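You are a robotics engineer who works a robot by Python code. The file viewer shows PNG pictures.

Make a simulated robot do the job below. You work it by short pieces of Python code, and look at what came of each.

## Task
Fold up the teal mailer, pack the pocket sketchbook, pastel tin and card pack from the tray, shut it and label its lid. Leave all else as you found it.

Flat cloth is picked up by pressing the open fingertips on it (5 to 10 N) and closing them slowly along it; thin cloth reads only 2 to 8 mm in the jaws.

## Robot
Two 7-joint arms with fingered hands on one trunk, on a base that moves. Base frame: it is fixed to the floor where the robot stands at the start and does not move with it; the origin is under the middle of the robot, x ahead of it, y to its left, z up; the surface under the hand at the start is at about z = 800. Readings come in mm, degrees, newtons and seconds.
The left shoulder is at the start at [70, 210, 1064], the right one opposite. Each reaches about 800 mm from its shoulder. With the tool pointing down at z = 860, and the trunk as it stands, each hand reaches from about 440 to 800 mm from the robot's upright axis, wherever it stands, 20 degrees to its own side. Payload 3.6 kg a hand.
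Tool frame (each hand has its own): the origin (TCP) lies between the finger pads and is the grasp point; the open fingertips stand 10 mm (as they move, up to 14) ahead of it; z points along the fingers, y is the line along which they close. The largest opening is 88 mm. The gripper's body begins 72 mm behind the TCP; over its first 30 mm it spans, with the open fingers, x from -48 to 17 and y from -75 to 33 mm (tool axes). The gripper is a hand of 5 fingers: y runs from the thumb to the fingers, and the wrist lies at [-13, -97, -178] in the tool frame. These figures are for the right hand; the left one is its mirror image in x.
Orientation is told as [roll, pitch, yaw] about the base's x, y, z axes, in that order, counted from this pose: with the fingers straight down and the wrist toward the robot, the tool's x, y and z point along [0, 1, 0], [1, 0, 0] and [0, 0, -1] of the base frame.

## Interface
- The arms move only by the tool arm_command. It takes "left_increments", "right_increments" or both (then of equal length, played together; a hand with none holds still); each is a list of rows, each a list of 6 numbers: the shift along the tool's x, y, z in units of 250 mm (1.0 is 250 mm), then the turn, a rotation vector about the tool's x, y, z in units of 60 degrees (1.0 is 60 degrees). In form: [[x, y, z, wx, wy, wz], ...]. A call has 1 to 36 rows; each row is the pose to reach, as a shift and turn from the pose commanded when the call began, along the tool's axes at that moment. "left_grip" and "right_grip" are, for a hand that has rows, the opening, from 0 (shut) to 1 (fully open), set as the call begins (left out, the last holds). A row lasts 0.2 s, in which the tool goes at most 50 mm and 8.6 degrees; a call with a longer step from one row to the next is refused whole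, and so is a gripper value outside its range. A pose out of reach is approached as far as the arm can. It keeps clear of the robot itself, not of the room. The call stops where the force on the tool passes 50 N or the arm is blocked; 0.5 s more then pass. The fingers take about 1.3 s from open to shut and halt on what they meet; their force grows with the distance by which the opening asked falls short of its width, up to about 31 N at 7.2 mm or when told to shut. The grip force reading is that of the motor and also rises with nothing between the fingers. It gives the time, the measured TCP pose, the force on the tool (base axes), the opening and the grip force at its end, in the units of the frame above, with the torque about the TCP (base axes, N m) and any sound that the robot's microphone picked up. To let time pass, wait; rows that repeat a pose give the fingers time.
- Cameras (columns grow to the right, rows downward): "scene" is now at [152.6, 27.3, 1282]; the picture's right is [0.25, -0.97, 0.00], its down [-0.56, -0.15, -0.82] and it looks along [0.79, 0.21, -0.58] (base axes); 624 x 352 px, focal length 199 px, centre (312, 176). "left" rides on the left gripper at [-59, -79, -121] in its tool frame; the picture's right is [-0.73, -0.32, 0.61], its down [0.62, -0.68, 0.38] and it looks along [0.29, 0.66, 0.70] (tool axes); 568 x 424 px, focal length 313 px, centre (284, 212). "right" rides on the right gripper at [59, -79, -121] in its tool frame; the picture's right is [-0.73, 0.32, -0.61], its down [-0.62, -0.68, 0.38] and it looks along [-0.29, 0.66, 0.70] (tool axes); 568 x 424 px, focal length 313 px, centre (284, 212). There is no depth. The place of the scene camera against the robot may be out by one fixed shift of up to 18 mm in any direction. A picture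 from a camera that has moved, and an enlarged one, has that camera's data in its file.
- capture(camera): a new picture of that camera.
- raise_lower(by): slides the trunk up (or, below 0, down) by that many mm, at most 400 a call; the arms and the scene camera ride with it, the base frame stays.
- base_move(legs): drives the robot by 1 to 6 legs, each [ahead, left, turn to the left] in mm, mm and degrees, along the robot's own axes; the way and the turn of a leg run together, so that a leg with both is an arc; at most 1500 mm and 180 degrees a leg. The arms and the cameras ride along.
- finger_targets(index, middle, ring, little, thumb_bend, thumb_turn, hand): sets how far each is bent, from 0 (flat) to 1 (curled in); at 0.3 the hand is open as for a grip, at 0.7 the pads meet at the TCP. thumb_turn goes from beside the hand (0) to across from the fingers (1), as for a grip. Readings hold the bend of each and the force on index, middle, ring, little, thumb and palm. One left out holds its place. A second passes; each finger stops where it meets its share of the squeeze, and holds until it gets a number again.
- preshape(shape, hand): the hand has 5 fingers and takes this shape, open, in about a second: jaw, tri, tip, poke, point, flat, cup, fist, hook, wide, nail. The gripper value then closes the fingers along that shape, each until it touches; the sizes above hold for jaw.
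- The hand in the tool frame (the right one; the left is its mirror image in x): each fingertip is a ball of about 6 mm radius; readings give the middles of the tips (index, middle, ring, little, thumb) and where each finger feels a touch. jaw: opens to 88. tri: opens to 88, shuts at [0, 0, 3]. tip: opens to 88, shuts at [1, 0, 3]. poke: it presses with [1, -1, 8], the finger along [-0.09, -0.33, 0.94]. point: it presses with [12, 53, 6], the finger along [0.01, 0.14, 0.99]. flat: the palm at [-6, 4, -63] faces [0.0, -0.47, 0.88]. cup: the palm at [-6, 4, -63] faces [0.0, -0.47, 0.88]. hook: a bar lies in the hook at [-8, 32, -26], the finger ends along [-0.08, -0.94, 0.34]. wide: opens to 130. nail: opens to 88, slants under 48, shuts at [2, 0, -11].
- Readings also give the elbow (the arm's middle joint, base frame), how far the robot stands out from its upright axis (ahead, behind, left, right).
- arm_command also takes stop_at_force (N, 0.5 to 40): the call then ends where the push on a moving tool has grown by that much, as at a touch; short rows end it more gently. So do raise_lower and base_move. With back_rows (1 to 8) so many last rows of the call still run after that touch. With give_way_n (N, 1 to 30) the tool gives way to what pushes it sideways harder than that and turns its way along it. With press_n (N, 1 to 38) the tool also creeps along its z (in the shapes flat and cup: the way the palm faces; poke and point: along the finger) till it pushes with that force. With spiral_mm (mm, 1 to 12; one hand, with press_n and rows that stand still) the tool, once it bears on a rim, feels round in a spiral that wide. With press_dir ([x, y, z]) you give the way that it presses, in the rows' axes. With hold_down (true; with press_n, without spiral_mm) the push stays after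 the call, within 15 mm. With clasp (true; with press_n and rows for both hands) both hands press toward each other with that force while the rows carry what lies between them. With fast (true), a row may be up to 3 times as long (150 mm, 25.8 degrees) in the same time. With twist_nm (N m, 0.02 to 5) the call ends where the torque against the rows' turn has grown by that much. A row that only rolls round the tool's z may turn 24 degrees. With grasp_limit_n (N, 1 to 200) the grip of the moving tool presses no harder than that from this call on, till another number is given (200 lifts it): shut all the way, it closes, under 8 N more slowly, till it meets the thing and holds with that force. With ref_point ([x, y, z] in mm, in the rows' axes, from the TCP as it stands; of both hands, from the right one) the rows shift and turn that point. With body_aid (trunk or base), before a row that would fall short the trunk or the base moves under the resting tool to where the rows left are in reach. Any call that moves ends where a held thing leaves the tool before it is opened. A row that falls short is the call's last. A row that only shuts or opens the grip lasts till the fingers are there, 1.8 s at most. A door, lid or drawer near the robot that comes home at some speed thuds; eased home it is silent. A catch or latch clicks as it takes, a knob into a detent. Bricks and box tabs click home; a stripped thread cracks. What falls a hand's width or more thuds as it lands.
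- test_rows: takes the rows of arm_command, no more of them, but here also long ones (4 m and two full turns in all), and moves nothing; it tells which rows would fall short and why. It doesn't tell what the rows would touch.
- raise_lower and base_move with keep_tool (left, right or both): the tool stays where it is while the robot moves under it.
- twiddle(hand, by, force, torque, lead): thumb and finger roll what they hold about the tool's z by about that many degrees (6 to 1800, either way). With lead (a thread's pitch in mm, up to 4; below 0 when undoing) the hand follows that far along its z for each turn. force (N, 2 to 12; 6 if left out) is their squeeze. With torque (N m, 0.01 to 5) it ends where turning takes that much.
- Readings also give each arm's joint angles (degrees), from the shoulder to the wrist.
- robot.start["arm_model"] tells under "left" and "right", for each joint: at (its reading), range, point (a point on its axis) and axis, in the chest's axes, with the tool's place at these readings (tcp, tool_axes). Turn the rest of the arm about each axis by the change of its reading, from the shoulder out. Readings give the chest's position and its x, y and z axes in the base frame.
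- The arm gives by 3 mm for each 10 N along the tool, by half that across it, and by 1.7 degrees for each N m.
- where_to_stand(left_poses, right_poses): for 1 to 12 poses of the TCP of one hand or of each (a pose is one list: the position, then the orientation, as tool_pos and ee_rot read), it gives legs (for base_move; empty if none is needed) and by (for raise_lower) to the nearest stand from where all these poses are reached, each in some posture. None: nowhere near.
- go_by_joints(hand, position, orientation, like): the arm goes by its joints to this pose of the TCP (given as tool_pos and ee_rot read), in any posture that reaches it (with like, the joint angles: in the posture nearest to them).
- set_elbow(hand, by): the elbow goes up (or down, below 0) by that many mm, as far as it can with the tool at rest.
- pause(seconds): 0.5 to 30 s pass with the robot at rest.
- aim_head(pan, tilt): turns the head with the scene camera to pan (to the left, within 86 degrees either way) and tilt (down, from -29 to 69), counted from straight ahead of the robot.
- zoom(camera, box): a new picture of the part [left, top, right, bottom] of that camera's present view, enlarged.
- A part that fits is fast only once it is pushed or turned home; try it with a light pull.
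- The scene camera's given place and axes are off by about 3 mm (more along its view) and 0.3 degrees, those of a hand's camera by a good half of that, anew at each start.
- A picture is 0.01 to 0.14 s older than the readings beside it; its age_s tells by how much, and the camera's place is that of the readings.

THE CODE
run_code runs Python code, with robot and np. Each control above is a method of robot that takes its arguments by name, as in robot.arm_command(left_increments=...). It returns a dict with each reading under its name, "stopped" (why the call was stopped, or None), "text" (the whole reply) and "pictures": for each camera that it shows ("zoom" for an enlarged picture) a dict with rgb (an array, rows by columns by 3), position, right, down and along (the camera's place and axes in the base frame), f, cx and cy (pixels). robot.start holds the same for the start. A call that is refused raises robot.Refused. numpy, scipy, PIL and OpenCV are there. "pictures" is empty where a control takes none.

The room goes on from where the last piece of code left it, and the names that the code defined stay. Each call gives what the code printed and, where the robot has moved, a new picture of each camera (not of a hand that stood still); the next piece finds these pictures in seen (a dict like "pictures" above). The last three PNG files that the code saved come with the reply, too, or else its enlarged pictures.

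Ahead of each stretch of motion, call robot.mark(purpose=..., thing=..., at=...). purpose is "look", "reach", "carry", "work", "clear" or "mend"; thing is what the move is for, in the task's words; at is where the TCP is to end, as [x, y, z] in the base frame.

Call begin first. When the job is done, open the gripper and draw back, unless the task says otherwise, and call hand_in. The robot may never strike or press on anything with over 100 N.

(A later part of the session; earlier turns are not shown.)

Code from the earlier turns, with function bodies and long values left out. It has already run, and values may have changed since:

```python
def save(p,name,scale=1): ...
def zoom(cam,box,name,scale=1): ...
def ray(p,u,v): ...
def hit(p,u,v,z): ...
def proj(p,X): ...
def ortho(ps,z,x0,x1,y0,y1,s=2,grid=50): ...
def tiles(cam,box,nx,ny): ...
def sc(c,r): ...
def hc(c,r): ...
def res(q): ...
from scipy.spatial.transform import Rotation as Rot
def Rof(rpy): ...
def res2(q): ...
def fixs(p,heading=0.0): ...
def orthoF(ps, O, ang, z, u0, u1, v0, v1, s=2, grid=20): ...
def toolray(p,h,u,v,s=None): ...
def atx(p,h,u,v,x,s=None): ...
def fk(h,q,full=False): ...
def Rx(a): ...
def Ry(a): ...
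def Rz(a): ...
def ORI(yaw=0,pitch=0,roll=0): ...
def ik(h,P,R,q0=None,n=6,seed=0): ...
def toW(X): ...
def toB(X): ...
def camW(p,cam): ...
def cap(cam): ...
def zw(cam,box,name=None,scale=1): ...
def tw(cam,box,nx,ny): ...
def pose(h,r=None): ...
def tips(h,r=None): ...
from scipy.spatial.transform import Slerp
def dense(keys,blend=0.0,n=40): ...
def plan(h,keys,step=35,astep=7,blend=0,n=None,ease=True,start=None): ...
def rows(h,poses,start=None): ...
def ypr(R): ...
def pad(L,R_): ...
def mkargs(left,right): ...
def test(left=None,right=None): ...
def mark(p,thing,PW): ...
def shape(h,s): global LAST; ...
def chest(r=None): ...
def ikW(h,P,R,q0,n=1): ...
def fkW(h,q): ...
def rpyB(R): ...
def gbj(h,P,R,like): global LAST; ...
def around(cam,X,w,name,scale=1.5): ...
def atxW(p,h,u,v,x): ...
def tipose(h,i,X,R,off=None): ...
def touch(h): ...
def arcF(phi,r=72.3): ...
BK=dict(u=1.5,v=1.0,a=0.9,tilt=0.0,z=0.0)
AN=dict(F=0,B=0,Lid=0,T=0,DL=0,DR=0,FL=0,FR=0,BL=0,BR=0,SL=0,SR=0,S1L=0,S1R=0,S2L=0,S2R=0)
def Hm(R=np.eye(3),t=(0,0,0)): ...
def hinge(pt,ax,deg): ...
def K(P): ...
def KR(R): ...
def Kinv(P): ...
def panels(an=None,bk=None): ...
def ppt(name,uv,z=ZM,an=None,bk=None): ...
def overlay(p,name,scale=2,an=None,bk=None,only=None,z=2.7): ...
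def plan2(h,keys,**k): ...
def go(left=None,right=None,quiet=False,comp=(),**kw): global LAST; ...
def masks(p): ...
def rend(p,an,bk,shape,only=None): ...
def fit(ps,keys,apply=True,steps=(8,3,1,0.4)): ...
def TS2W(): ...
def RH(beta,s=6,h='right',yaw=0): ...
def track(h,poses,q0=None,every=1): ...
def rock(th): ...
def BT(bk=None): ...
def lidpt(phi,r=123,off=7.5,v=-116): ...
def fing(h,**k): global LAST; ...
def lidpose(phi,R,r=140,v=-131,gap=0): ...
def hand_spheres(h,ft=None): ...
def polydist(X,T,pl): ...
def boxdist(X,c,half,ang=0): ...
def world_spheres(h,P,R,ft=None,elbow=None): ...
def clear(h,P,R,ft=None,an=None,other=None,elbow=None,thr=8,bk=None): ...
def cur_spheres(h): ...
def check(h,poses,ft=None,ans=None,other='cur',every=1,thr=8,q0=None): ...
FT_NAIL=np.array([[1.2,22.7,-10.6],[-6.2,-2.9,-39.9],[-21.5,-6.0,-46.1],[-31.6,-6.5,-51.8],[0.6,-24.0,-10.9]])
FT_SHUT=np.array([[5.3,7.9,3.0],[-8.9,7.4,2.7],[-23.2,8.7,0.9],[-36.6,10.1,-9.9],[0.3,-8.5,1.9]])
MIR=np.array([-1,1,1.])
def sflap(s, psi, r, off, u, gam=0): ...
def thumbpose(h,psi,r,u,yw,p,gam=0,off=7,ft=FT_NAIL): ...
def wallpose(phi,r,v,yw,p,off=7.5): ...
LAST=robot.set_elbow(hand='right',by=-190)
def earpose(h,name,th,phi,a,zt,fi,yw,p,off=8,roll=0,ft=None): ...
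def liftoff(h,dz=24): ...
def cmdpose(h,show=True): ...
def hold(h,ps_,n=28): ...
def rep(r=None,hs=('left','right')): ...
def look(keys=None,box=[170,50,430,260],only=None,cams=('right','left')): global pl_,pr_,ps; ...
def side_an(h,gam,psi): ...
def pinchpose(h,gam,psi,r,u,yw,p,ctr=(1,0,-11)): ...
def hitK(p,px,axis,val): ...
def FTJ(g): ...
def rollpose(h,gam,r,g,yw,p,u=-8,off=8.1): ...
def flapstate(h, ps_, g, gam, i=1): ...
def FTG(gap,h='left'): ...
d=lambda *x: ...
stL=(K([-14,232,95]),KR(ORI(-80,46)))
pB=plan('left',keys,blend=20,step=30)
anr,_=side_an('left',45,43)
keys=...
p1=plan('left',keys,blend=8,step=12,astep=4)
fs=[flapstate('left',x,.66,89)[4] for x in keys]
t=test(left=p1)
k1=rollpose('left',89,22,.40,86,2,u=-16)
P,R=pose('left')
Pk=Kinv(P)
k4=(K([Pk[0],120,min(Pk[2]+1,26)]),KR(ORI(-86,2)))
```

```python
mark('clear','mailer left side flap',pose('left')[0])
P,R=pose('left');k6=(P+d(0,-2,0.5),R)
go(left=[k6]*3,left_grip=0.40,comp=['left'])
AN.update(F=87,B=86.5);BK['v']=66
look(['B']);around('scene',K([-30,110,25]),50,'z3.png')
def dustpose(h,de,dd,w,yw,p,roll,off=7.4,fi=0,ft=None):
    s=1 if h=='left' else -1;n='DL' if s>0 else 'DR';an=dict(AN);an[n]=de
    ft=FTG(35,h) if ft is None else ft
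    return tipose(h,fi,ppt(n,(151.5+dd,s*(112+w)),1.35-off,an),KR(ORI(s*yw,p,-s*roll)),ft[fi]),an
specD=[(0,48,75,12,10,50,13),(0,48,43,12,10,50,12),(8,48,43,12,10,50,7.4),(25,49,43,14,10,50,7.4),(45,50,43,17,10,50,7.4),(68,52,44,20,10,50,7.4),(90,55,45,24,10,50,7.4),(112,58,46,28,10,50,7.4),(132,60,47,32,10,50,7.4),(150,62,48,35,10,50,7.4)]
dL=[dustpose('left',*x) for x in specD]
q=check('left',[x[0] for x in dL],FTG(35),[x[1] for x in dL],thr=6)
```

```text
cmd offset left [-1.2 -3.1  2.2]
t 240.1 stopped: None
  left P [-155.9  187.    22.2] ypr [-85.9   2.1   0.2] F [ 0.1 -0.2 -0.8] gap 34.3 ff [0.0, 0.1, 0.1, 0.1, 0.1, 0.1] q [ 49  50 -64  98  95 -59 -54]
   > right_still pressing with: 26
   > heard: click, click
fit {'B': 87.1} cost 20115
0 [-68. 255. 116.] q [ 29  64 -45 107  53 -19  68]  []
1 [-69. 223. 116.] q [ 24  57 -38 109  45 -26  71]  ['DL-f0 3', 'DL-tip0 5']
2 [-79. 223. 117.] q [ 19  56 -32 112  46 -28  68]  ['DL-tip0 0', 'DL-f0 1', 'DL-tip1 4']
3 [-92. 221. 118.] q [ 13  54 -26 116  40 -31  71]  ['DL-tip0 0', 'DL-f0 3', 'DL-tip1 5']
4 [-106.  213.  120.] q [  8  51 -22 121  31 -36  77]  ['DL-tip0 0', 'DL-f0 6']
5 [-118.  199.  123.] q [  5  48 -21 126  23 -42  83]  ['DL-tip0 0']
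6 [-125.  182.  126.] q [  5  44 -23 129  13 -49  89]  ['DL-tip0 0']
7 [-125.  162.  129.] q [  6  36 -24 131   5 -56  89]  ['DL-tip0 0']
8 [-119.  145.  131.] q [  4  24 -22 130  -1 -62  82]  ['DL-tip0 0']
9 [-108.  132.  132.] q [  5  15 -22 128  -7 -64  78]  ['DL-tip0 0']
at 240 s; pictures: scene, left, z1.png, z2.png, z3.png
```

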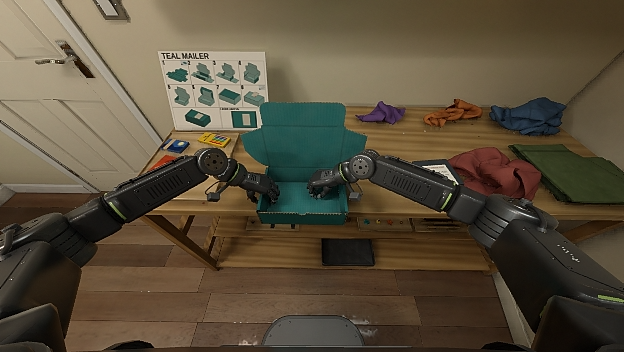

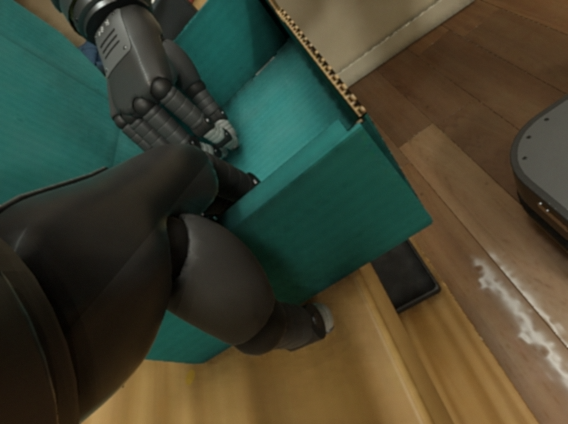

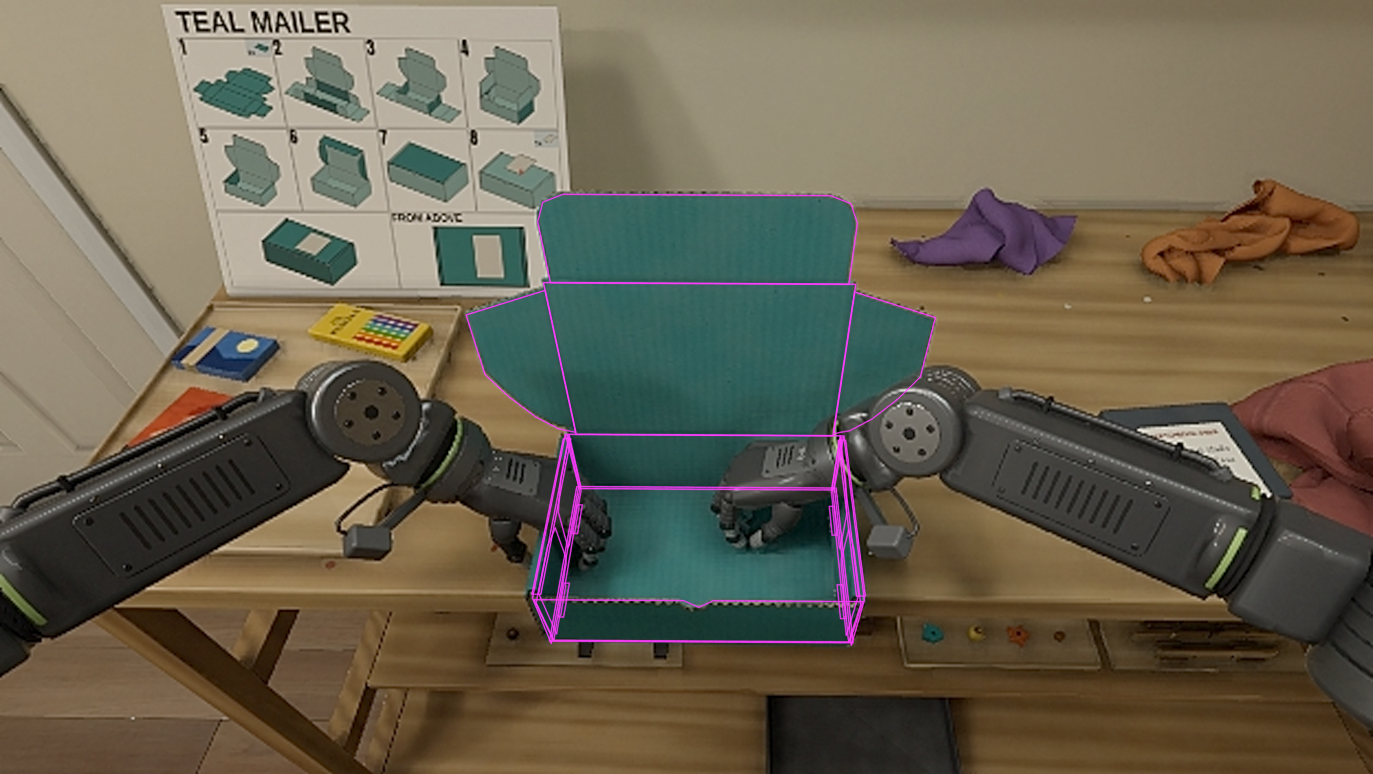

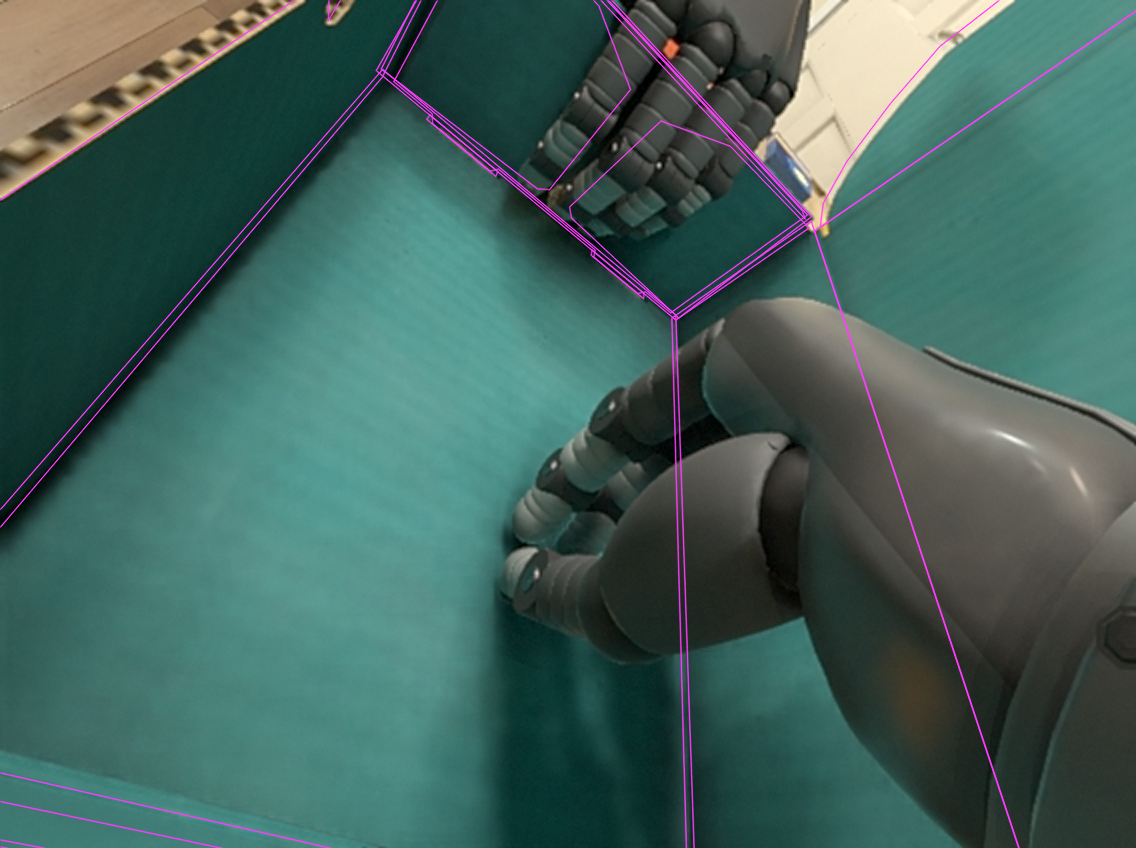

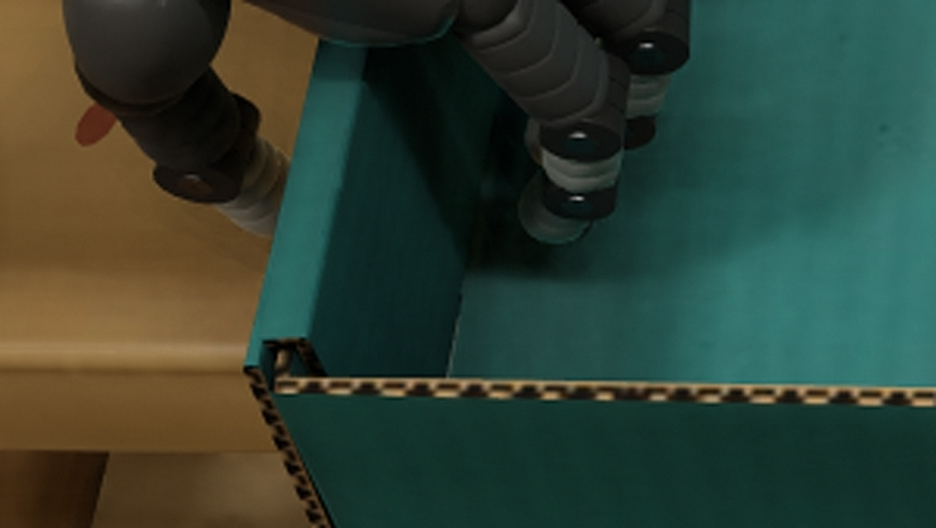

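```python
P,R=pose('left')
def slerpR(Ra,Rb,t): return Slerp([0,1],Rot.from_matrix([Ra,Rb]))(t).as_matrix()
Rd=dL[0][0][1]
k=[(P+d(0,0,40),R),(P+d(0,2,74),slerpR(R,Rd,0.08)),(K([8,178,112]),slerpR(R,Rd,0.5)),(dL[0][0][0]+d(-22,14,0),slerpR(R,Rd,0.85)),(dL[0][0][0]+d(0,8,0),Rd),dL[1][0]]
l1=plan('left',k,blend=10,step=32,astep=7)
q=check('left',l1,FTG(35),thr=6)
t=test(left=l1)
```

```text
0 [-156.  187.   40.] q [ 62  54 -81  99 103 -52 -54]  []
1 [-156.  188.   72.] q [ 66  56 -81 102 105 -53 -51]  []
2 [-155.  191.   96.] q [ 65  58 -77 104 107 -52 -45]  []
3 [-152.  199.   99.] q [ 60  60 -71 104 108 -51 -42]  []
4 [-148.  208.  102.] q [ 54  62 -65 104 108 -50 -39]  []
5 [-145.  217.  104.] q [ 47  62 -58 104 108 -49 -36]  []
6 [-141.  226.  107.] q [ 40  63 -50 104 107 -47 -32]  []
7 [-138.  235.  109.] q [ 33  63 -42 104 106 -46 -27]  []
8 [-134.  244.  112.] q [ 27  62 -34 104 104 -45 -22]  []
9 [-126.  249.  113.] q [ 22  61 -29 104 102 -43 -17]  []
10 [-117.  253.  114.] q [ 19  59 -25 104  99 -41 -10]  []
11 [-108.  258.  114.] q [ 17  58 -22 104  95 -39  -3]  []
12 [-100.  263.  115.] q [ 15  57 -21 104  91 -37   5]  []
13 [-91. 267. 116.] q [ 14  57 -21 105  87 -33  14]  []
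14 [-82. 266. 116.] q [ 16  58 -25 105  79 -28  28]  []
15 [-72. 264. 116.] q [ 18  59 -29 106  67 -25  46]  []
16 [-68. 237. 116.] q [ 21  57 -33 108  52 -26  62]  []
17 [-69. 223. 116.] q [ 21  54 -32 109  48 -28  65]  ['DL-f0 3', 'DL-tip0 5']
TEST every row is in reach
left fingertips at the last pose, as now bent (base frame): [[639.0, 413.0, 924.0], [641.0, 422.0, 913.0], [644.0, 433.0, 905.0], [646.0, 450.0, 902.0], [593.0, 418.0, 912.0]]
at 240 s; pictures: scene
```

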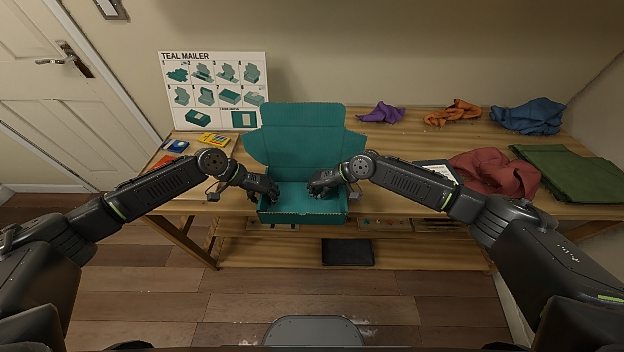

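```python
mark('reach','mailer left dust flap',dL[1][0][0])
go(left=l1)
pl_=cap('left');overlay(pl_,'z0.png',2)
print(Kinv(tips('left')).round(0).tolist())
if max(LAST['left_finger forces'])<1.5:
    l2=plan('left',[x[0] for x in dL[2:5]],step=7,astep=4)
    mark('work','mailer left dust flap',dL[-1][0][0])
    go(left=l2);AN.update(DL=35,B=90);look(['DL','B','Lid'])
```

```text
t 244.3 stopped: None
  left P [-68.8 224.  118.3] ypr [ 12.3   9.7 -49.8] F [ 0.6  1.1 -0.1] gap 34.3 ff [0.0, 0.0, 0.1, 0.1, 0.1, 0.0] q [ 31  61 -48 110  40 -23  80]
   > right_still pressing with: 26
[[96.0, 156.0, 125.0], [96.0, 165.0, 113.0], [96.0, 177.0, 105.0], [94.0, 195.0, 102.0], [51.0, 151.0, 112.0]]
t 246.3 stopped: None
  left P [-103.8  213.6  119. ] ypr [ 17.6  10.1 -49.9] F [ 3.   4.  -1.5] gap 35.1 ff [3.4, 0.1, 0.0, 0.0, 0.1, 0.0] q [ 16  60 -35 121  22 -32  94]
   > right_still pressing with: 26
fit {'DL': 23.4, 'B': 90.7, 'Lid': 5.9} cost 13258
at 246 s; pictures: scene, left, z1.png, z2.png, z3.png
```

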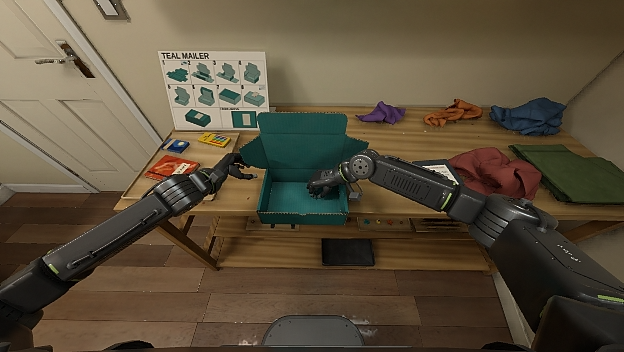

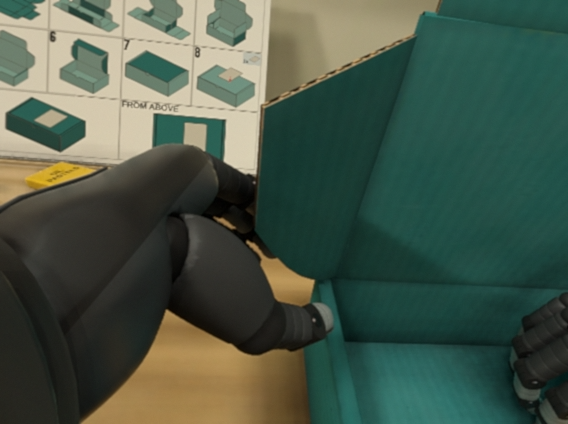

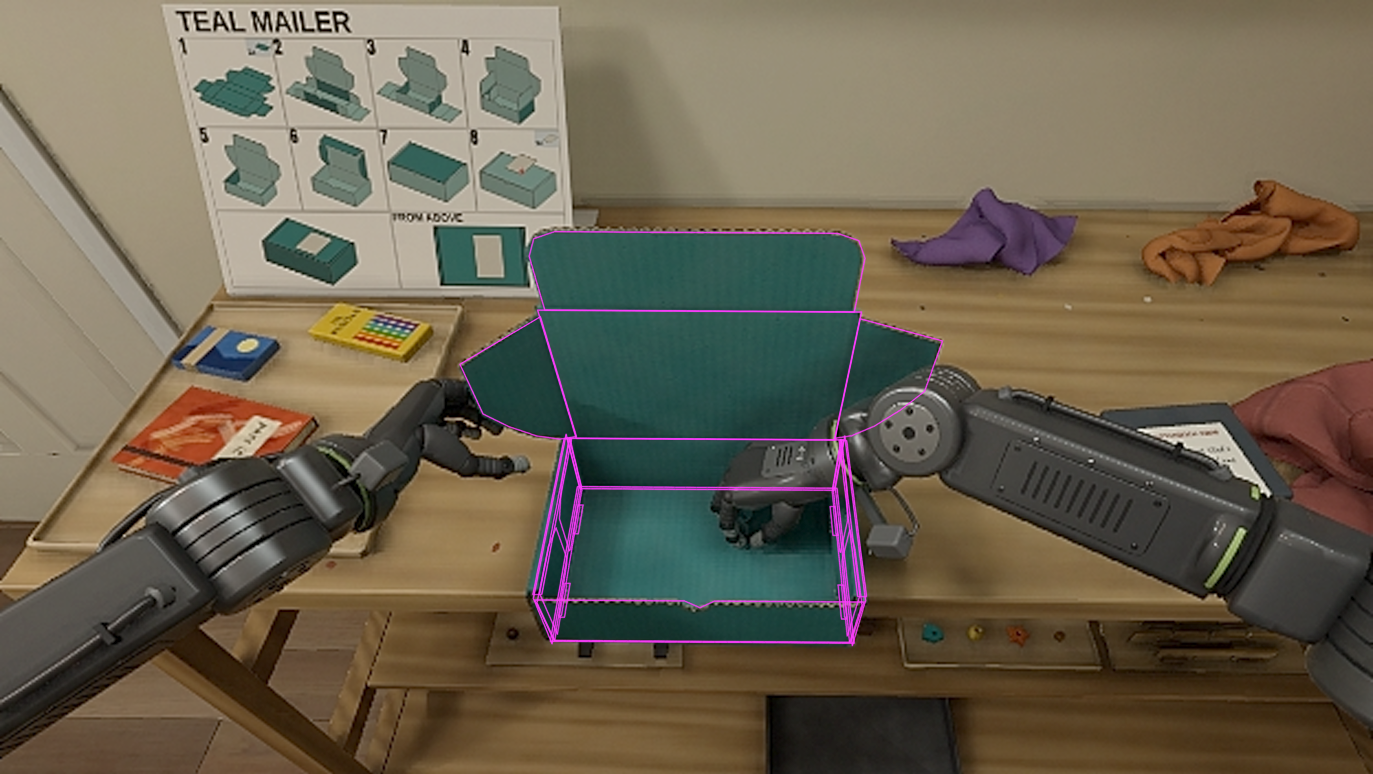

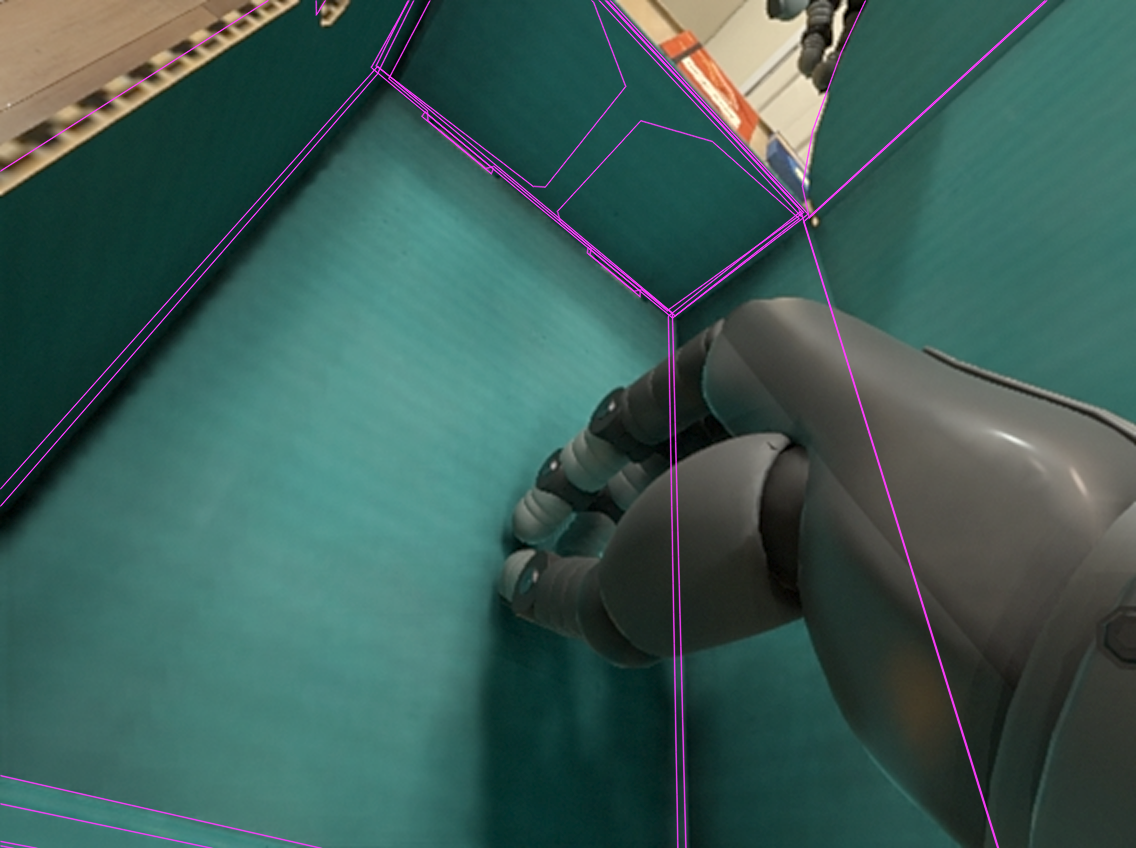

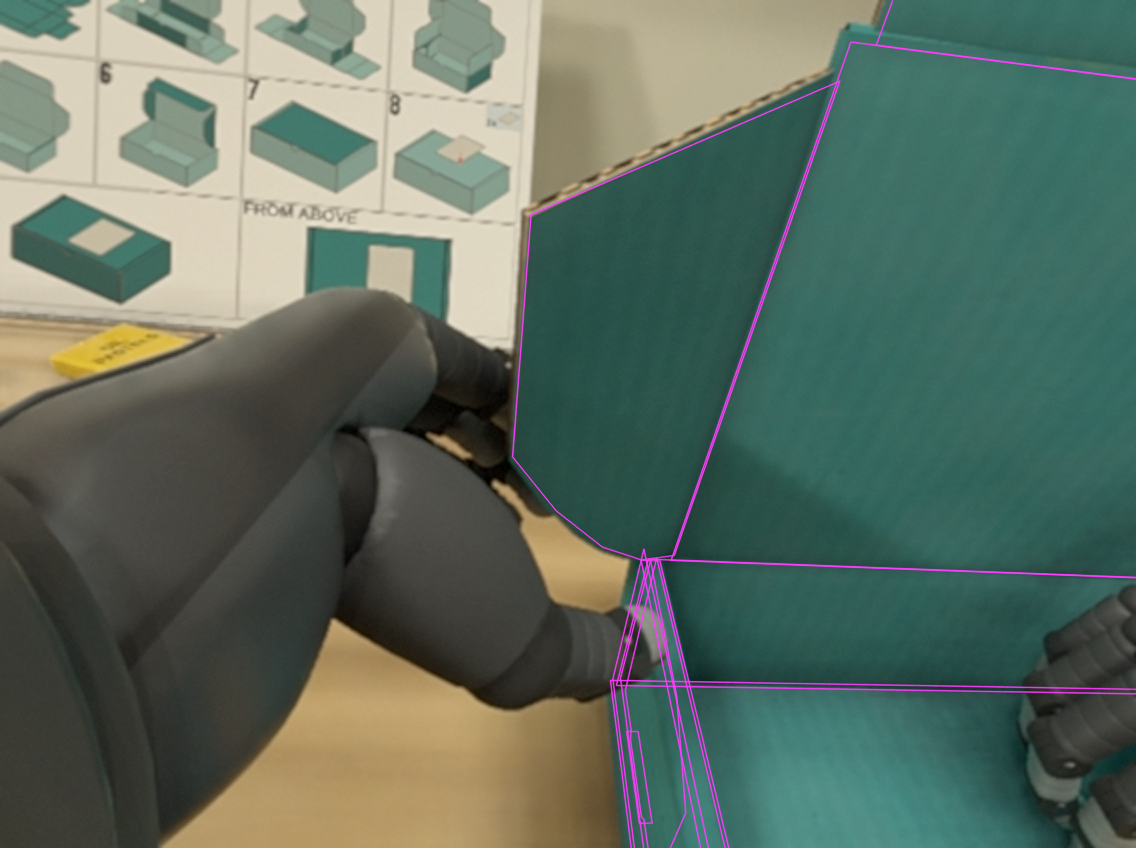

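```python
def dustpath(h,spec):
    out=[];sv=dict(AN)
    for de,dd,w,yw,p,roll,B_,L_ in spec:
        AN.update(B=B_,Lid=L_);out.append(dustpose(h,de,dd,w,yw,p,roll))
    AN.update(sv);return out
specD2=[(40,50,44,19,10,50,90.7,6),(60,52,45,21,10,50,90.5,5),(80,54,46,23,10,50,90,4),(100,56,47,26,10,50,88.5,2),(120,58,47,30,10,50,87,0),(138,60,48,33,10,50,86,-1),(152,62,48,35,10,50,85.5,-2)]
dL2=dustpath('left',specD2)
l2=plan('left',[x[0] for x in dL2],step=11,astep=4);l2+=[l2[-1]]*4
q=check('left',[x[0] for x in dL2],FTG(35),[x[1] for x in dL2],thr=5)
t=test(left=l2)
if 'every row' in t['text']:
    go(left=l2);AN.update(DL=148,B=86,Lid=-1);look(['DL','B','Lid'])
```

```text
0 [-116.  215.  116.] q [  6  53 -23 124  24 -36  85]  ['DL-tip0 0']
1 [-127.  204.  117.] q [  1  48 -19 127  21 -42  83]  ['DL-tip0 0']
2 [-134.  190.  120.] q [  1  45 -20 130  15 -46  87]  ['DL-tip0 0']
3 [-132.  173.  125.] q [  3  40 -23 132   8 -53  89]  ['DL-tip0 0']
4 [-123.  155.  129.] q [  5  30 -23 131   2 -59  86]  ['DL-tip0 0']
5 [-112.  140.  132.] q [  5  20 -22 130  -3 -63  81]  ['DL-tip0 0']
6 [-101.  131.  134.] q [  6  15 -22 127  -7 -64  79]  ['DL-tip0 0']
TEST every row is in reach
left fingertips at the last pose, as now bent (base frame): [[584.0, 340.0, 940.0], [581.0, 349.0, 930.0], [580.0, 361.0, 922.0], [575.0, 377.0, 919.0], [539.0, 327.0, 929.0]]
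t 249.8 stopped: None
  left P [-103.7  128.5  136.1] ypr [ 35.3   9.8 -50.1] F [-1.3 -0.   0.8] gap 34.5 ff [1.4, 0.0, 0.0, 0.0, 0.0, 0.0] q [ 17  32 -38 128  -7 -68 101]
   > right_still pressing with: 26
fit {'DL': 141.8, 'B': 87.1, 'Lid': 1.7} cost 11351
at 250 s; pictures: scene, left, z1.png, z2.png, z3.png
```

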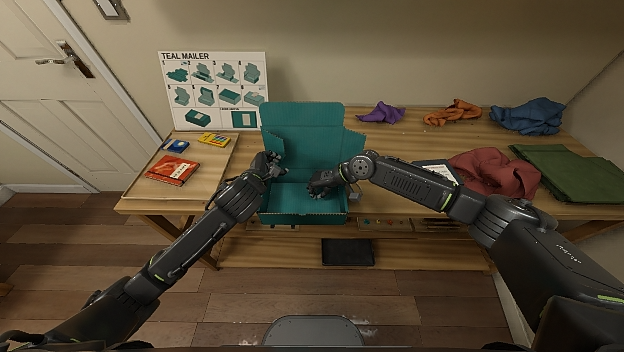

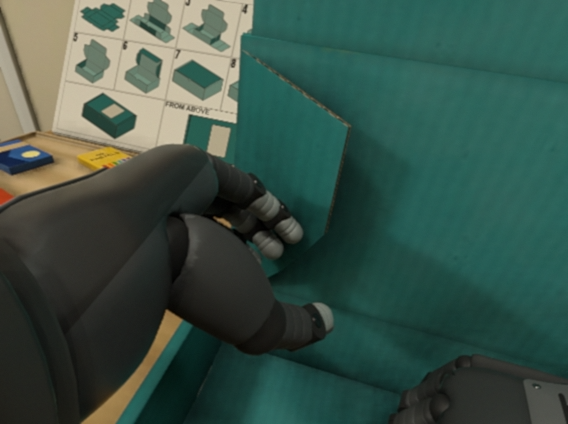

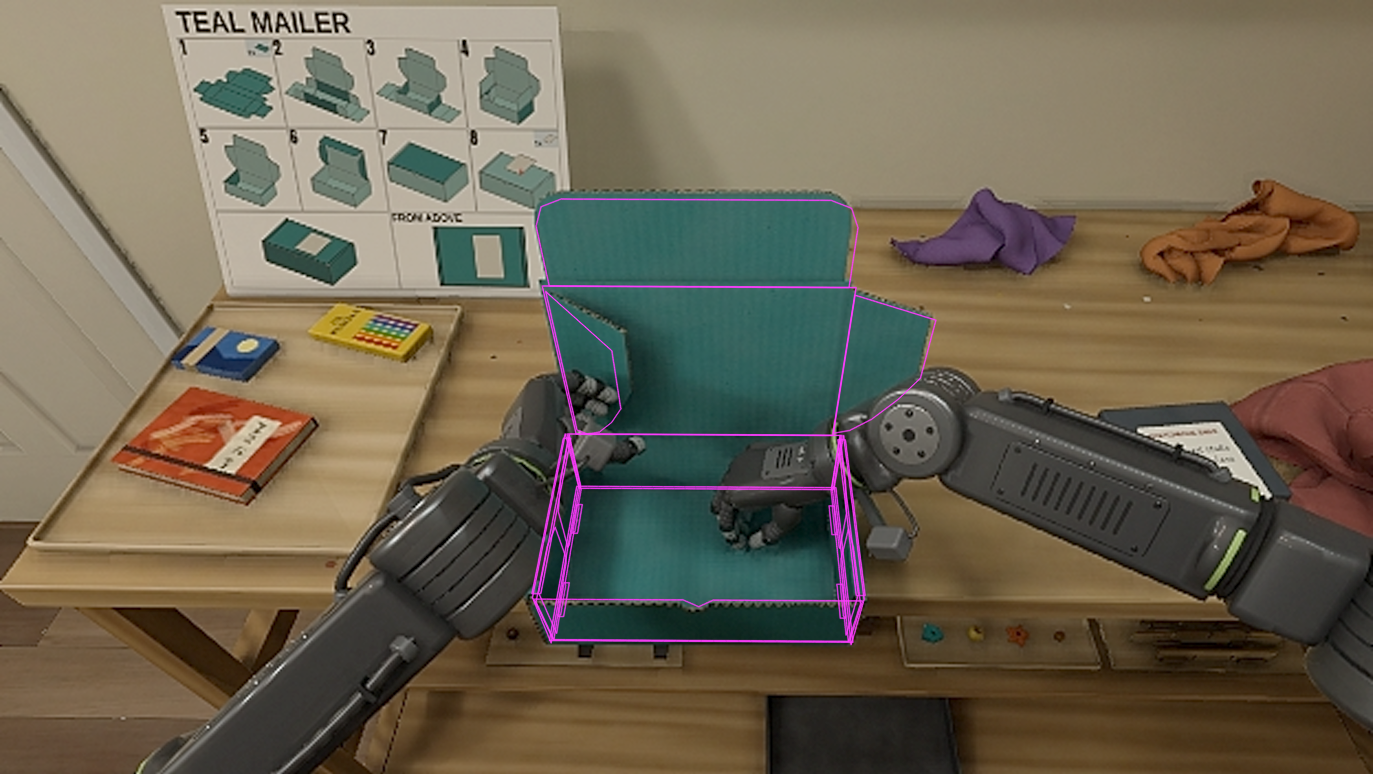

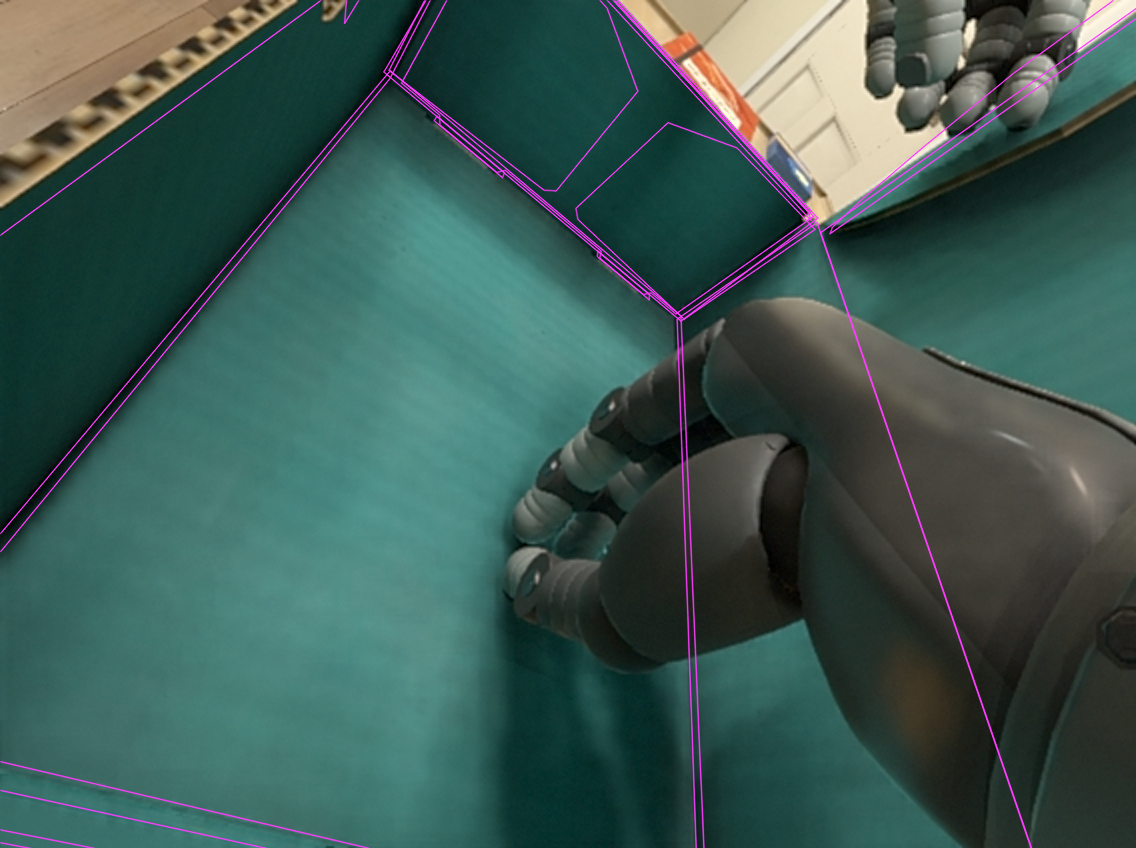

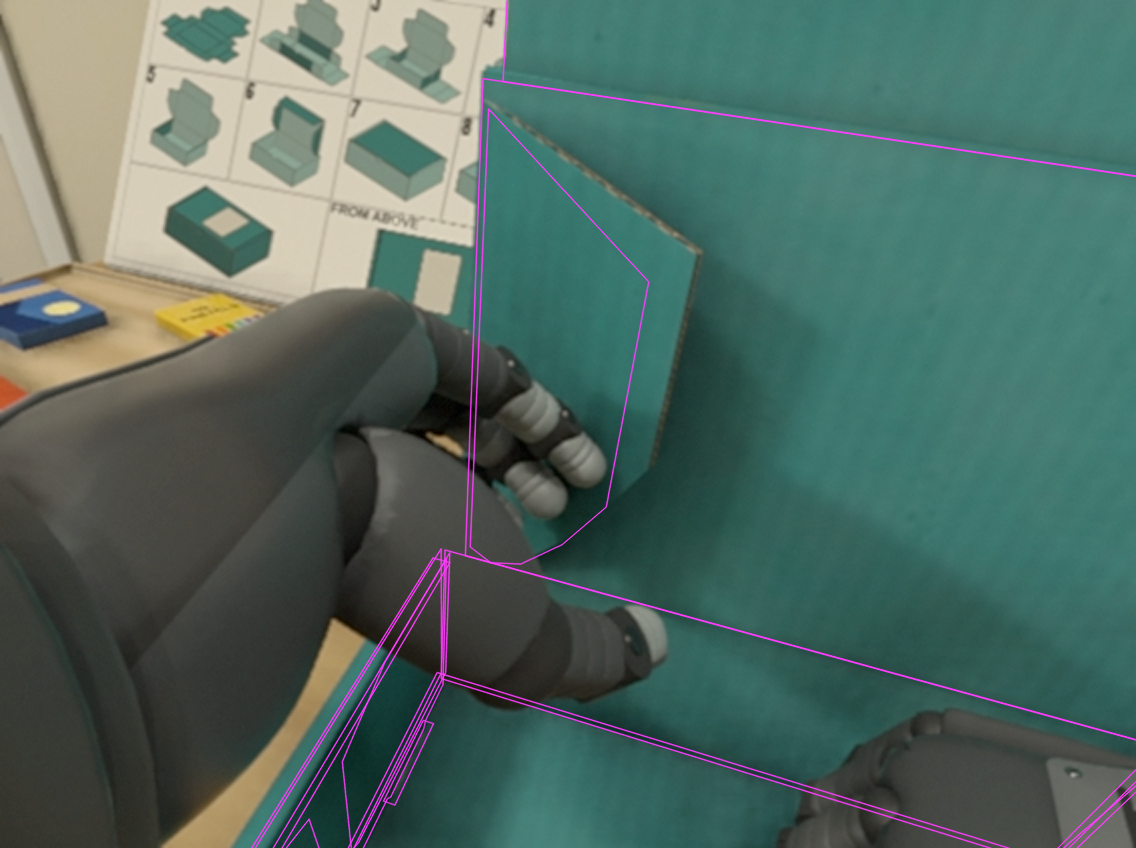

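```python
AN.update(DL=86,B=87,Lid=0)
def tuckpose(T,r,v,yw,p,B_=87.5,L_=0,ctr=(0,0,2.5)):
    an=dict(AN,T=T,B=B_,Lid=L_);X=ppt('T',(305.5+r,v),1.35,an);R=KR(ORI(yw,p))
    return (X-R@np.array(ctr,float),R),an
specT=[(0,38,35,-6,38),(12,38,35,-6,44),(25,38,35,-6,55),(45,38,35,-6,66),(68,38,35,-6,75),(90,38,35,-6,82),(110,38,35,-6,87)]
tT=[tuckpose(*x) for x in specT]
P,R=pose('left');Pd=P+d(10,-2,0)
pre=(tT[0][0][0]+d(-22,0,34),tT[0][0][1])
k=[(P+d(-45,12,6),R),(K([-20,85,200]),slerpR(R,pre[1],0.45)),(K([20,45,290]),slerpR(R,pre[1],0.9)),pre,tT[0][0]]
l1=[(P+d(6,-1,0),R)]+[(Pd,R)]*5+plan('left',k,start=(Pd,R),blend=25,step=35)
q=check('left',l1[6:],FTG(56),thr=6)
q=check('left',[x[0] for x in tT],FT_SHUT*MIR,[x[1] for x in tT],thr=6,q0=q)
t=test(left=l1);t=test(left=l1[6::2]+[x[0] for x in tT])
```

```text
0 [-112.  131.  138.] q [  5  16 -22 130  -6 -66  79]  ['DL-f1 -8', 'DL-f3 -6', 'DL-f2 -6']
1 [-144.  140.  145.] q [ -1  14 -19 137  -7 -67  74]  ['DL-f1 1', 'DL-f2 2', 'DL-tip2 6']
2 [-153.  144.  161.] q [ -1  12 -18 140  -7 -70  65]  []
3 [-156.  147.  177.] q [  0  11 -17 142  -7 -73  56]  []
4 [-159.  149.  193.] q [  3  10 -18 144  -7 -76  49] ERR 2 []
5 [-155.  145.  213.] q [  6   4 -17 144  -8 -80  37] ERR 4 []
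6 [-145.  134.  238.] q [  8 -14 -13 143 -13 -81  13]  []
7 [-134.  123.  262.] q [ 11 -23 -12 141 -17 -81   0] ERR 2 []
8 [-119.  113.  285.] q [ 16 -23 -14 138 -19 -81  -4] ERR 6 []
9 [-88. 104. 297.] q [ 23 -23 -13 131 -18 -81  -7] ERR 3 []
10 [-61. 102. 280.] q [ 30  -3 -21 125 -11 -81  13]  []
11 [-52. 102. 268.] q [ 30   2 -24 123  -9 -79  19]  []
0 [-52. 102. 268.] q [ 30   2 -24 123  -9 -79  19]  ['T-f0 -7', 'T-f3 -6', 'T-f1 -6']
1 [-60. 102. 267.] q [ 26   4 -25 126 -13 -72  21]  ['T-f3 -6', 'T-f0 -6', 'T-f1 -3']
2 [-69. 102. 264.] q [ 20  10 -30 128 -23 -57  31]  ['T-f3 -6', 'T-f0 -5', 'T-f1 -2']
3 [-80. 102. 257.] q [ 15  16 -34 127 -41 -45  49]  ['T-f3 -4', 'T-f0 -0', 'T-tip0 -0']
4 [-89. 102. 244.] q [ 11  19 -37 123 -65 -38  72]  ['T-tip4 0', 'T-tip0 0', 'T-tip1 1']
5 [-93. 102. 230.] q [ 11  21 -41 117 -87 -39  93]  ['T-tip1 0', 'T-tip4 0', 'T-tip0 1']
6 [-91. 102. 216.] q [ 13  24 -45 111 -99 -45 107]  ['T-tip1 -1', 'T-tip4 -0', 'T-tip0 0']
TEST left hand would fall short: row 11, 12, 13, 14, 15, 16, 17, 18 (row 11: joint 4, 6 at its end (1 is at the shoulder); short by 5.0 mm and 2.0 degrees; another posture of the arm reaches the last pose; with body_aid the robot looks for a place from which the rows are in reach)
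left fingertips at the last pose, as now bent (base frame): [[621.0, 286.0, 1078.0], [625.0, 300.0, 1078.0], [629.0, 313.0, 1081.0], [627.0, 327.0, 1090.0], [587.0, 304.0, 1049.0]]
TEST left hand would fall short: row 3, 4, 5, 6 (row 3: joint 4, 6 at its end (1 is at the shoulder); short by 5.0 mm and 2.0 degrees; another posture of the arm reaches the last pose; with body_aid the robot looks for a place from which the rows are in reach)
left fingertips at the last pose, as now bent (base frame): [[568.0, 302.0, 1039.0], [572.0, 315.0, 1038.0], [574.0, 329.0, 1039.0], [569.0, 345.0, 1041.0], [567.0, 307.0, 991.0]]
at 250 s; pictures: scene
```

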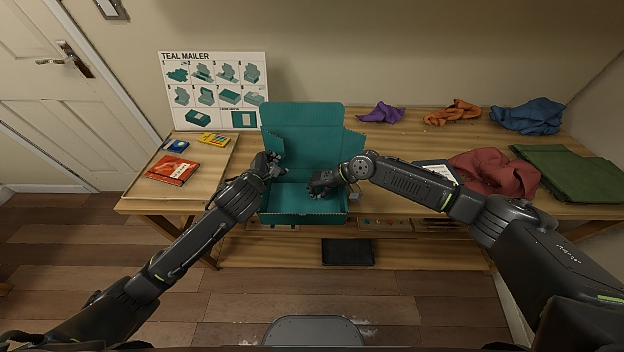

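```python
def tuckpose(T,r,v,roll,p,B_=87.5,L_=0,ctr=(0,0,2.5),yw=0):
    an=dict(AN,T=T,B=B_,Lid=L_);X=ppt('T',(305.5+r,v),1.35,an);R=KR(ORI(yw,p,roll))
    return (X-R@np.array(ctr,float),R),an
for roll in (-28,-38):
    specT=[(0,40,45,roll,40),(12,40,45,roll,45),(25,40,45,roll,56),(45,40,45,roll,67),(68,40,45,roll,76),(90,40,45,roll,83),(110,40,45,roll,88)]
    tT=[tuckpose(*x) for x in specT]
    Rt=tT[0][0][1];pre=(tT[0][0][0]-Rt[:,2]*42,Rt)
    k=[(P+d(-30,28,4),slerpR(R,Rt,0.15)),(K([-12,112,175]),slerpR(R,Rt,0.55)),(K([10,90,255]),slerpR(R,Rt,0.9)),pre,tT[0][0]]
    l1=[(P+d(6,-1,0),R)]+[(Pd,R)]*5+plan('left',k,start=(Pd,R),blend=25,step=35)
    q=check('left',l1[6:],FTG(56),thr=6)
    q=check('left',[x[0] for x in tT],FT_SHUT*MIR,[x[1] for x in tT],thr=6,q0=q)
    t=test(left=l1);t=test(left=l1[6::2]+[x[0] for x in tT])
```

```text
0 [-108.  137.  138.] q [  6  19 -22 129  -5 -63  79]  ['DL-f0 -8', 'DL-f1 -7', 'DL-f2 -5']
1 [-132.  156.  143.] q [  1  24 -20 134  -3 -60  76]  ['DL-f0 -7', 'DL-f1 -4', 'DL-tip1 -2']
2 [-142.  166.  155.] q [  0  30 -19 137   0 -57  75]  ['DL-f0 -6', 'DL-tip1 -4', 'DL-tip0 1']
3 [-149.  173.  169.] q [  0  37 -19 139   1 -54  75]  ['DL-tip0 -3', 'DL-tip1 1', 'DL-f0 2']
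4 [-149.  173.  191.] q [  5  44 -22 141   3 -53  76]  ['DL-tip1 -1', 'DL-tip0 3']
5 [-141.  165.  221.] q [ 15  50 -28 141   5 -54  78]  []
6 [-130.  157.  250.] q [ 28  55 -36 140   8 -55  80]  []
7 [-109.  147.  272.] q [ 41  55 -44 137  12 -54  80]  []
8 [-84. 135. 289.] q [ 53  54 -53 131  14 -53  82]  ['T-tip2 2']
9 [-60. 119. 279.] q [ 55  49 -56 126  12 -51  81]  []
10 [-52. 113. 269.] q [ 52  46 -54 123  10 -51  79]  ['T-f3 2']
0 [-52. 113. 269.] q [ 52  46 -54 123  10 -51  79]  ['T-f0 -6', 'T-f3 -6', 'T-f2 -4']
1 [-61. 113. 269.] q [ 41  43 -45 126   4 -49  72]  ['T-f3 -6', 'T-f0 -6', 'T-tip0 -2']
2 [-70. 113. 266.] q [ 25  34 -33 126  -7 -38  62]  ['T-f3 -6', 'T-f0 -5', 'T-tip0 -2']
3 [-81. 112. 258.] q [ 14  29 -28 125 -24 -23  64]  ['T-f3 -3', 'T-tip0 -1', 'T-f0 -1']
4 [-91. 112. 245.] q [  5  19 -20 121 -39  -6  66]  ['T-tip0 0', 'T-tip4 0', 'T-tip1 1']
5 [-95. 112. 230.] q [  2  14 -18 115   1   9  19]  ['T-tip1 -0', 'T-tip4 0', 'T-tip2 1']
6 [-93. 112. 216.] q [  4  20 -24 110  25  21  -3]  ['T-tip2 -2', 'T-tip1 -2', 'T-tip4 -0', 'SL-wrist 6']
TEST every row is in reach
left fingertips at the last pose, as now bent (base frame): [[623.0, 298.0, 1083.0], [629.0, 310.0, 1078.0], [635.0, 322.0, 1075.0], [638.0, 339.0, 1079.0], [589.0, 312.0, 1051.0]]
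TEST every row is in reach
left fingertips at the last pose, as now bent (base frame): [[567.0, 312.0, 1038.0], [575.0, 323.0, 1037.0], [583.0, 336.0, 1038.0], [583.0, 353.0, 1039.0], [568.0, 317.0, 990.0]]
0 [-108.  137.  138.] q [  6  19 -23 129  -5 -63  80]  ['DL-f0 -8', 'DL-f1 -7', 'DL-f2 -5']
1 [-132.  155.  143.] q [  1  26 -20 134  -1 -58  79]  ['DL-f0 -7', 'DL-f1 -5', 'DL-tip2 -2']
2 [-142.  166.  155.] q [ -1  33 -19 137   2 -53  79]  ['DL-f0 -6', 'DL-tip1 -5', 'DL-tip0 1']
3 [-149.  173.  169.] q [ -2  39 -17 138   5 -47  77]  ['DL-tip0 -2', 'DL-tip1 -0', 'DL-f0 2']
4 [-149.  173.  191.] q [  1  45 -18 139   8 -44  76]  ['DL-tip1 -2', 'DL-tip0 3']
5 [-141.  165.  221.] q [  9  49 -21 139  11 -43  76]  []
6 [-130.  157.  249.] q [ 19  53 -26 138  15 -42  76]  []
7 [-108.  149.  271.] q [ 29  54 -32 133  19 -41  74]  []
8 [-82. 140. 287.] q [ 39  52 -38 128  22 -40  73]  ['T-tip2 -2', 'T-tip1 2']
9 [-59. 122. 278.] q [ 41  47 -41 122  21 -39  70]  ['T-f3 6']
10 [-52. 113. 269.] q [ 41  44 -41 120  19 -39  69]  ['T-f3 2']
0 [-52. 113. 269.] q [ 41  44 -41 120  19 -39  69]  ['T-f0 -7', 'T-f3 -5', 'T-tip0 -3']
1 [-60. 113. 268.] q [ 33  41 -35 122  15 -36  64]  ['T-f0 -5', 'T-f3 -2', 'T-tip0 -2']
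2 [-69. 113. 266.] q [ 22  35 -28 123   8 -25  55]  ['T-f0 -4', 'T-tip0 -2', 'T-f3 -2']
3 [-81. 113. 258.] q [ 14  30 -24 121  -4 -11  54]  ['T-tip0 -1', 'T-f0 -0', 'T-tip4 -0']
4 [-91. 113. 245.] q [  9  27 -22 117  28   3  12]  ['T-tip0 0', 'T-tip4 0', 'T-tip1 1']
5 [-94. 113. 230.] q [ 10  31 -29 112  36  18   2]  ['T-tip1 -0', 'T-tip4 0', 'T-tip2 1']
6 [-92. 113. 216.] q [ 14  34 -35 106  37  29   0]  ['T-tip2 -3', 'T-tip1 -2', 'T-tip3 -2']
TEST every row is in reach
left fingertips at the last pose, as now bent (base frame): [[622.0, 298.0, 1083.0], [629.0, 309.0, 1077.0], [637.0, 320.0, 1073.0], [642.0, 336.0, 1074.0], [589.0, 312.0, 1051.0]]
TEST every row is in reach
left fingertips at the last pose, as now bent (base frame): [[566.0, 313.0, 1038.0], [576.0, 322.0, 1037.0], [586.0, 333.0, 1038.0], [589.0, 350.0, 1039.0], [568.0, 317.0, 990.0]]
at 250 s; pictures: scene
```

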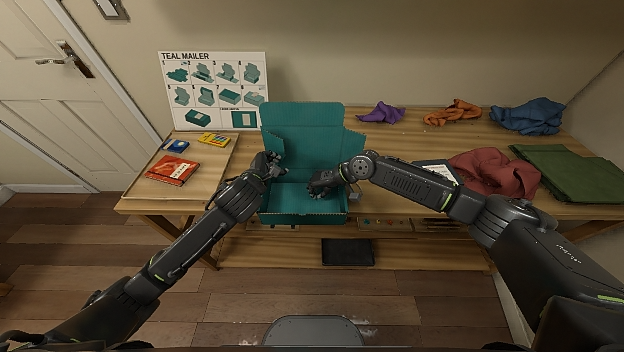

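```python
roll=-18
specT=[(0,40,45,roll,40),(12,40,45,roll,45),(25,40,45,roll,56),(45,40,45,roll,67),(68,40,45,roll,76),(90,40,45,roll,83),(110,40,45,roll,88)]
tT=[tuckpose(*x) for x in specT]
Rt=tT[0][0][1];pre=(tT[0][0][0]-Rt[:,2]*48,Rt);Rm=KR(ORI(0,35,-32))
k=[(P+d(-22,30,2),R),(K([6,135,148]),slerpR(R,Rm,0.4)),(K([10,135,225]),Rm),(K([35,90,295]),slerpR(Rm,Rt,0.6)),pre,tT[0][0]]
l1=[(P+d(6,-1,0),R)]+[(Pd,R)]*5+plan('left',k,start=(Pd,R),blend=16,step=33)
q=check('left',l1[6:],FTG(56),thr=6)
q=check('left',[x[0] for x in tT],FT_SHUT*MIR,[x[1] for x in tT],thr=6,q0=q)
t=test(left=l1);t=test(left=l1[6::2]+[x[0] for x in tT])
```

```text
0 [-106.  138.  137.] q [  8  22 -25 129  -5 -65  85]  ['DL-f0 -8', 'DL-f2 -6', 'DL-f1 -6']
1 [-125.  161.  139.] q [  2  24 -19 133  -1 -63  81]  ['DL-f0 -6', 'DL-tip1 -4', 'DL-tip0 -1']
2 [-131.  180.  143.] q [  1  34 -19 134   2 -57  83]  ['DL-tip0 2']
3 [-134.  196.  148.] q [  0  41 -18 134   6 -50  81]  []
4 [-135.  201.  163.] q [  1  47 -18 135   9 -46  80]  []
5 [-134.  201.  183.] q [  5  53 -19 136  12 -43  78]  []
6 [-133.  201.  204.] q [  9  58 -20 136  16 -40  75]  []
7 [-130.  198.  227.] q [ 16  63 -24 136  20 -38  73]  []
8 [-122.  183.  252.] q [ 31  63 -36 137  18 -45  77]  []
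9 [-113.  168.  277.] q [ 48  62 -50 137  17 -53  82]  []
10 [-100.  149.  297.] q [ 68  59 -67 136  16 -60  88]  []
11 [-80. 127. 300.] q [ 80  53 -80 132  13 -65  93]  []
12 [-61. 116. 279.] q [ 71  49 -74 127   9 -64  88]  []
13 [-52. 112. 269.] q [ 66  46 -70 125   7 -63  85]  ['T-f3 3']
0 [-52. 112. 269.] q [ 66  46 -70 125   7 -63  85]  ['T-f0 -6', 'T-f3 -6', 'T-f1 -5']
1 [-61. 112. 269.] q [ 53  44 -59 127  -1 -63  78]  ['T-f3 -7', 'T-f0 -6', 'T-f1 -2']
2 [-70. 112. 266.] q [ 38  40 -50 128 -20 -55  76]  ['T-f3 -7', 'T-f0 -5', 'T-tip0 -1']
3 [-82. 112. 258.] q [ 18  30 -36 127 -37 -38  70]  ['T-f3 -4', 'T-f0 -1', 'T-tip0 -0']
4 [-91. 112. 245.] q [  8  23 -30 123 -62 -24  83]  ['T-tip4 0', 'T-tip0 0', 'T-tip1 1']
5 [-95. 112. 230.] q [  9  27 -35 118 -95 -28 114]  ['T-tip1 -0', 'T-tip4 0', 'T-tip0 1']
6 [-93. 112. 216.] q [  16   33  -47  111 -103  -42  126]  ['T-tip1 -1', 'T-tip2 -1', 'T-tip4 -0']
TEST every row is in reach
left fingertips at the last pose, as now bent (base frame): [[623.0, 298.0, 1082.0], [628.0, 311.0, 1079.0], [633.0, 324.0, 1078.0], [634.0, 340.0, 1084.0], [589.0, 312.0, 1051.0]]
TEST every row is in reach
left fingertips at the last pose, as now bent (base frame): [[568.0, 312.0, 1038.0], [574.0, 324.0, 1037.0], [579.0, 338.0, 1038.0], [577.0, 355.0, 1040.0], [568.0, 317.0, 990.0]]
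at 250 s; pictures: scene
```

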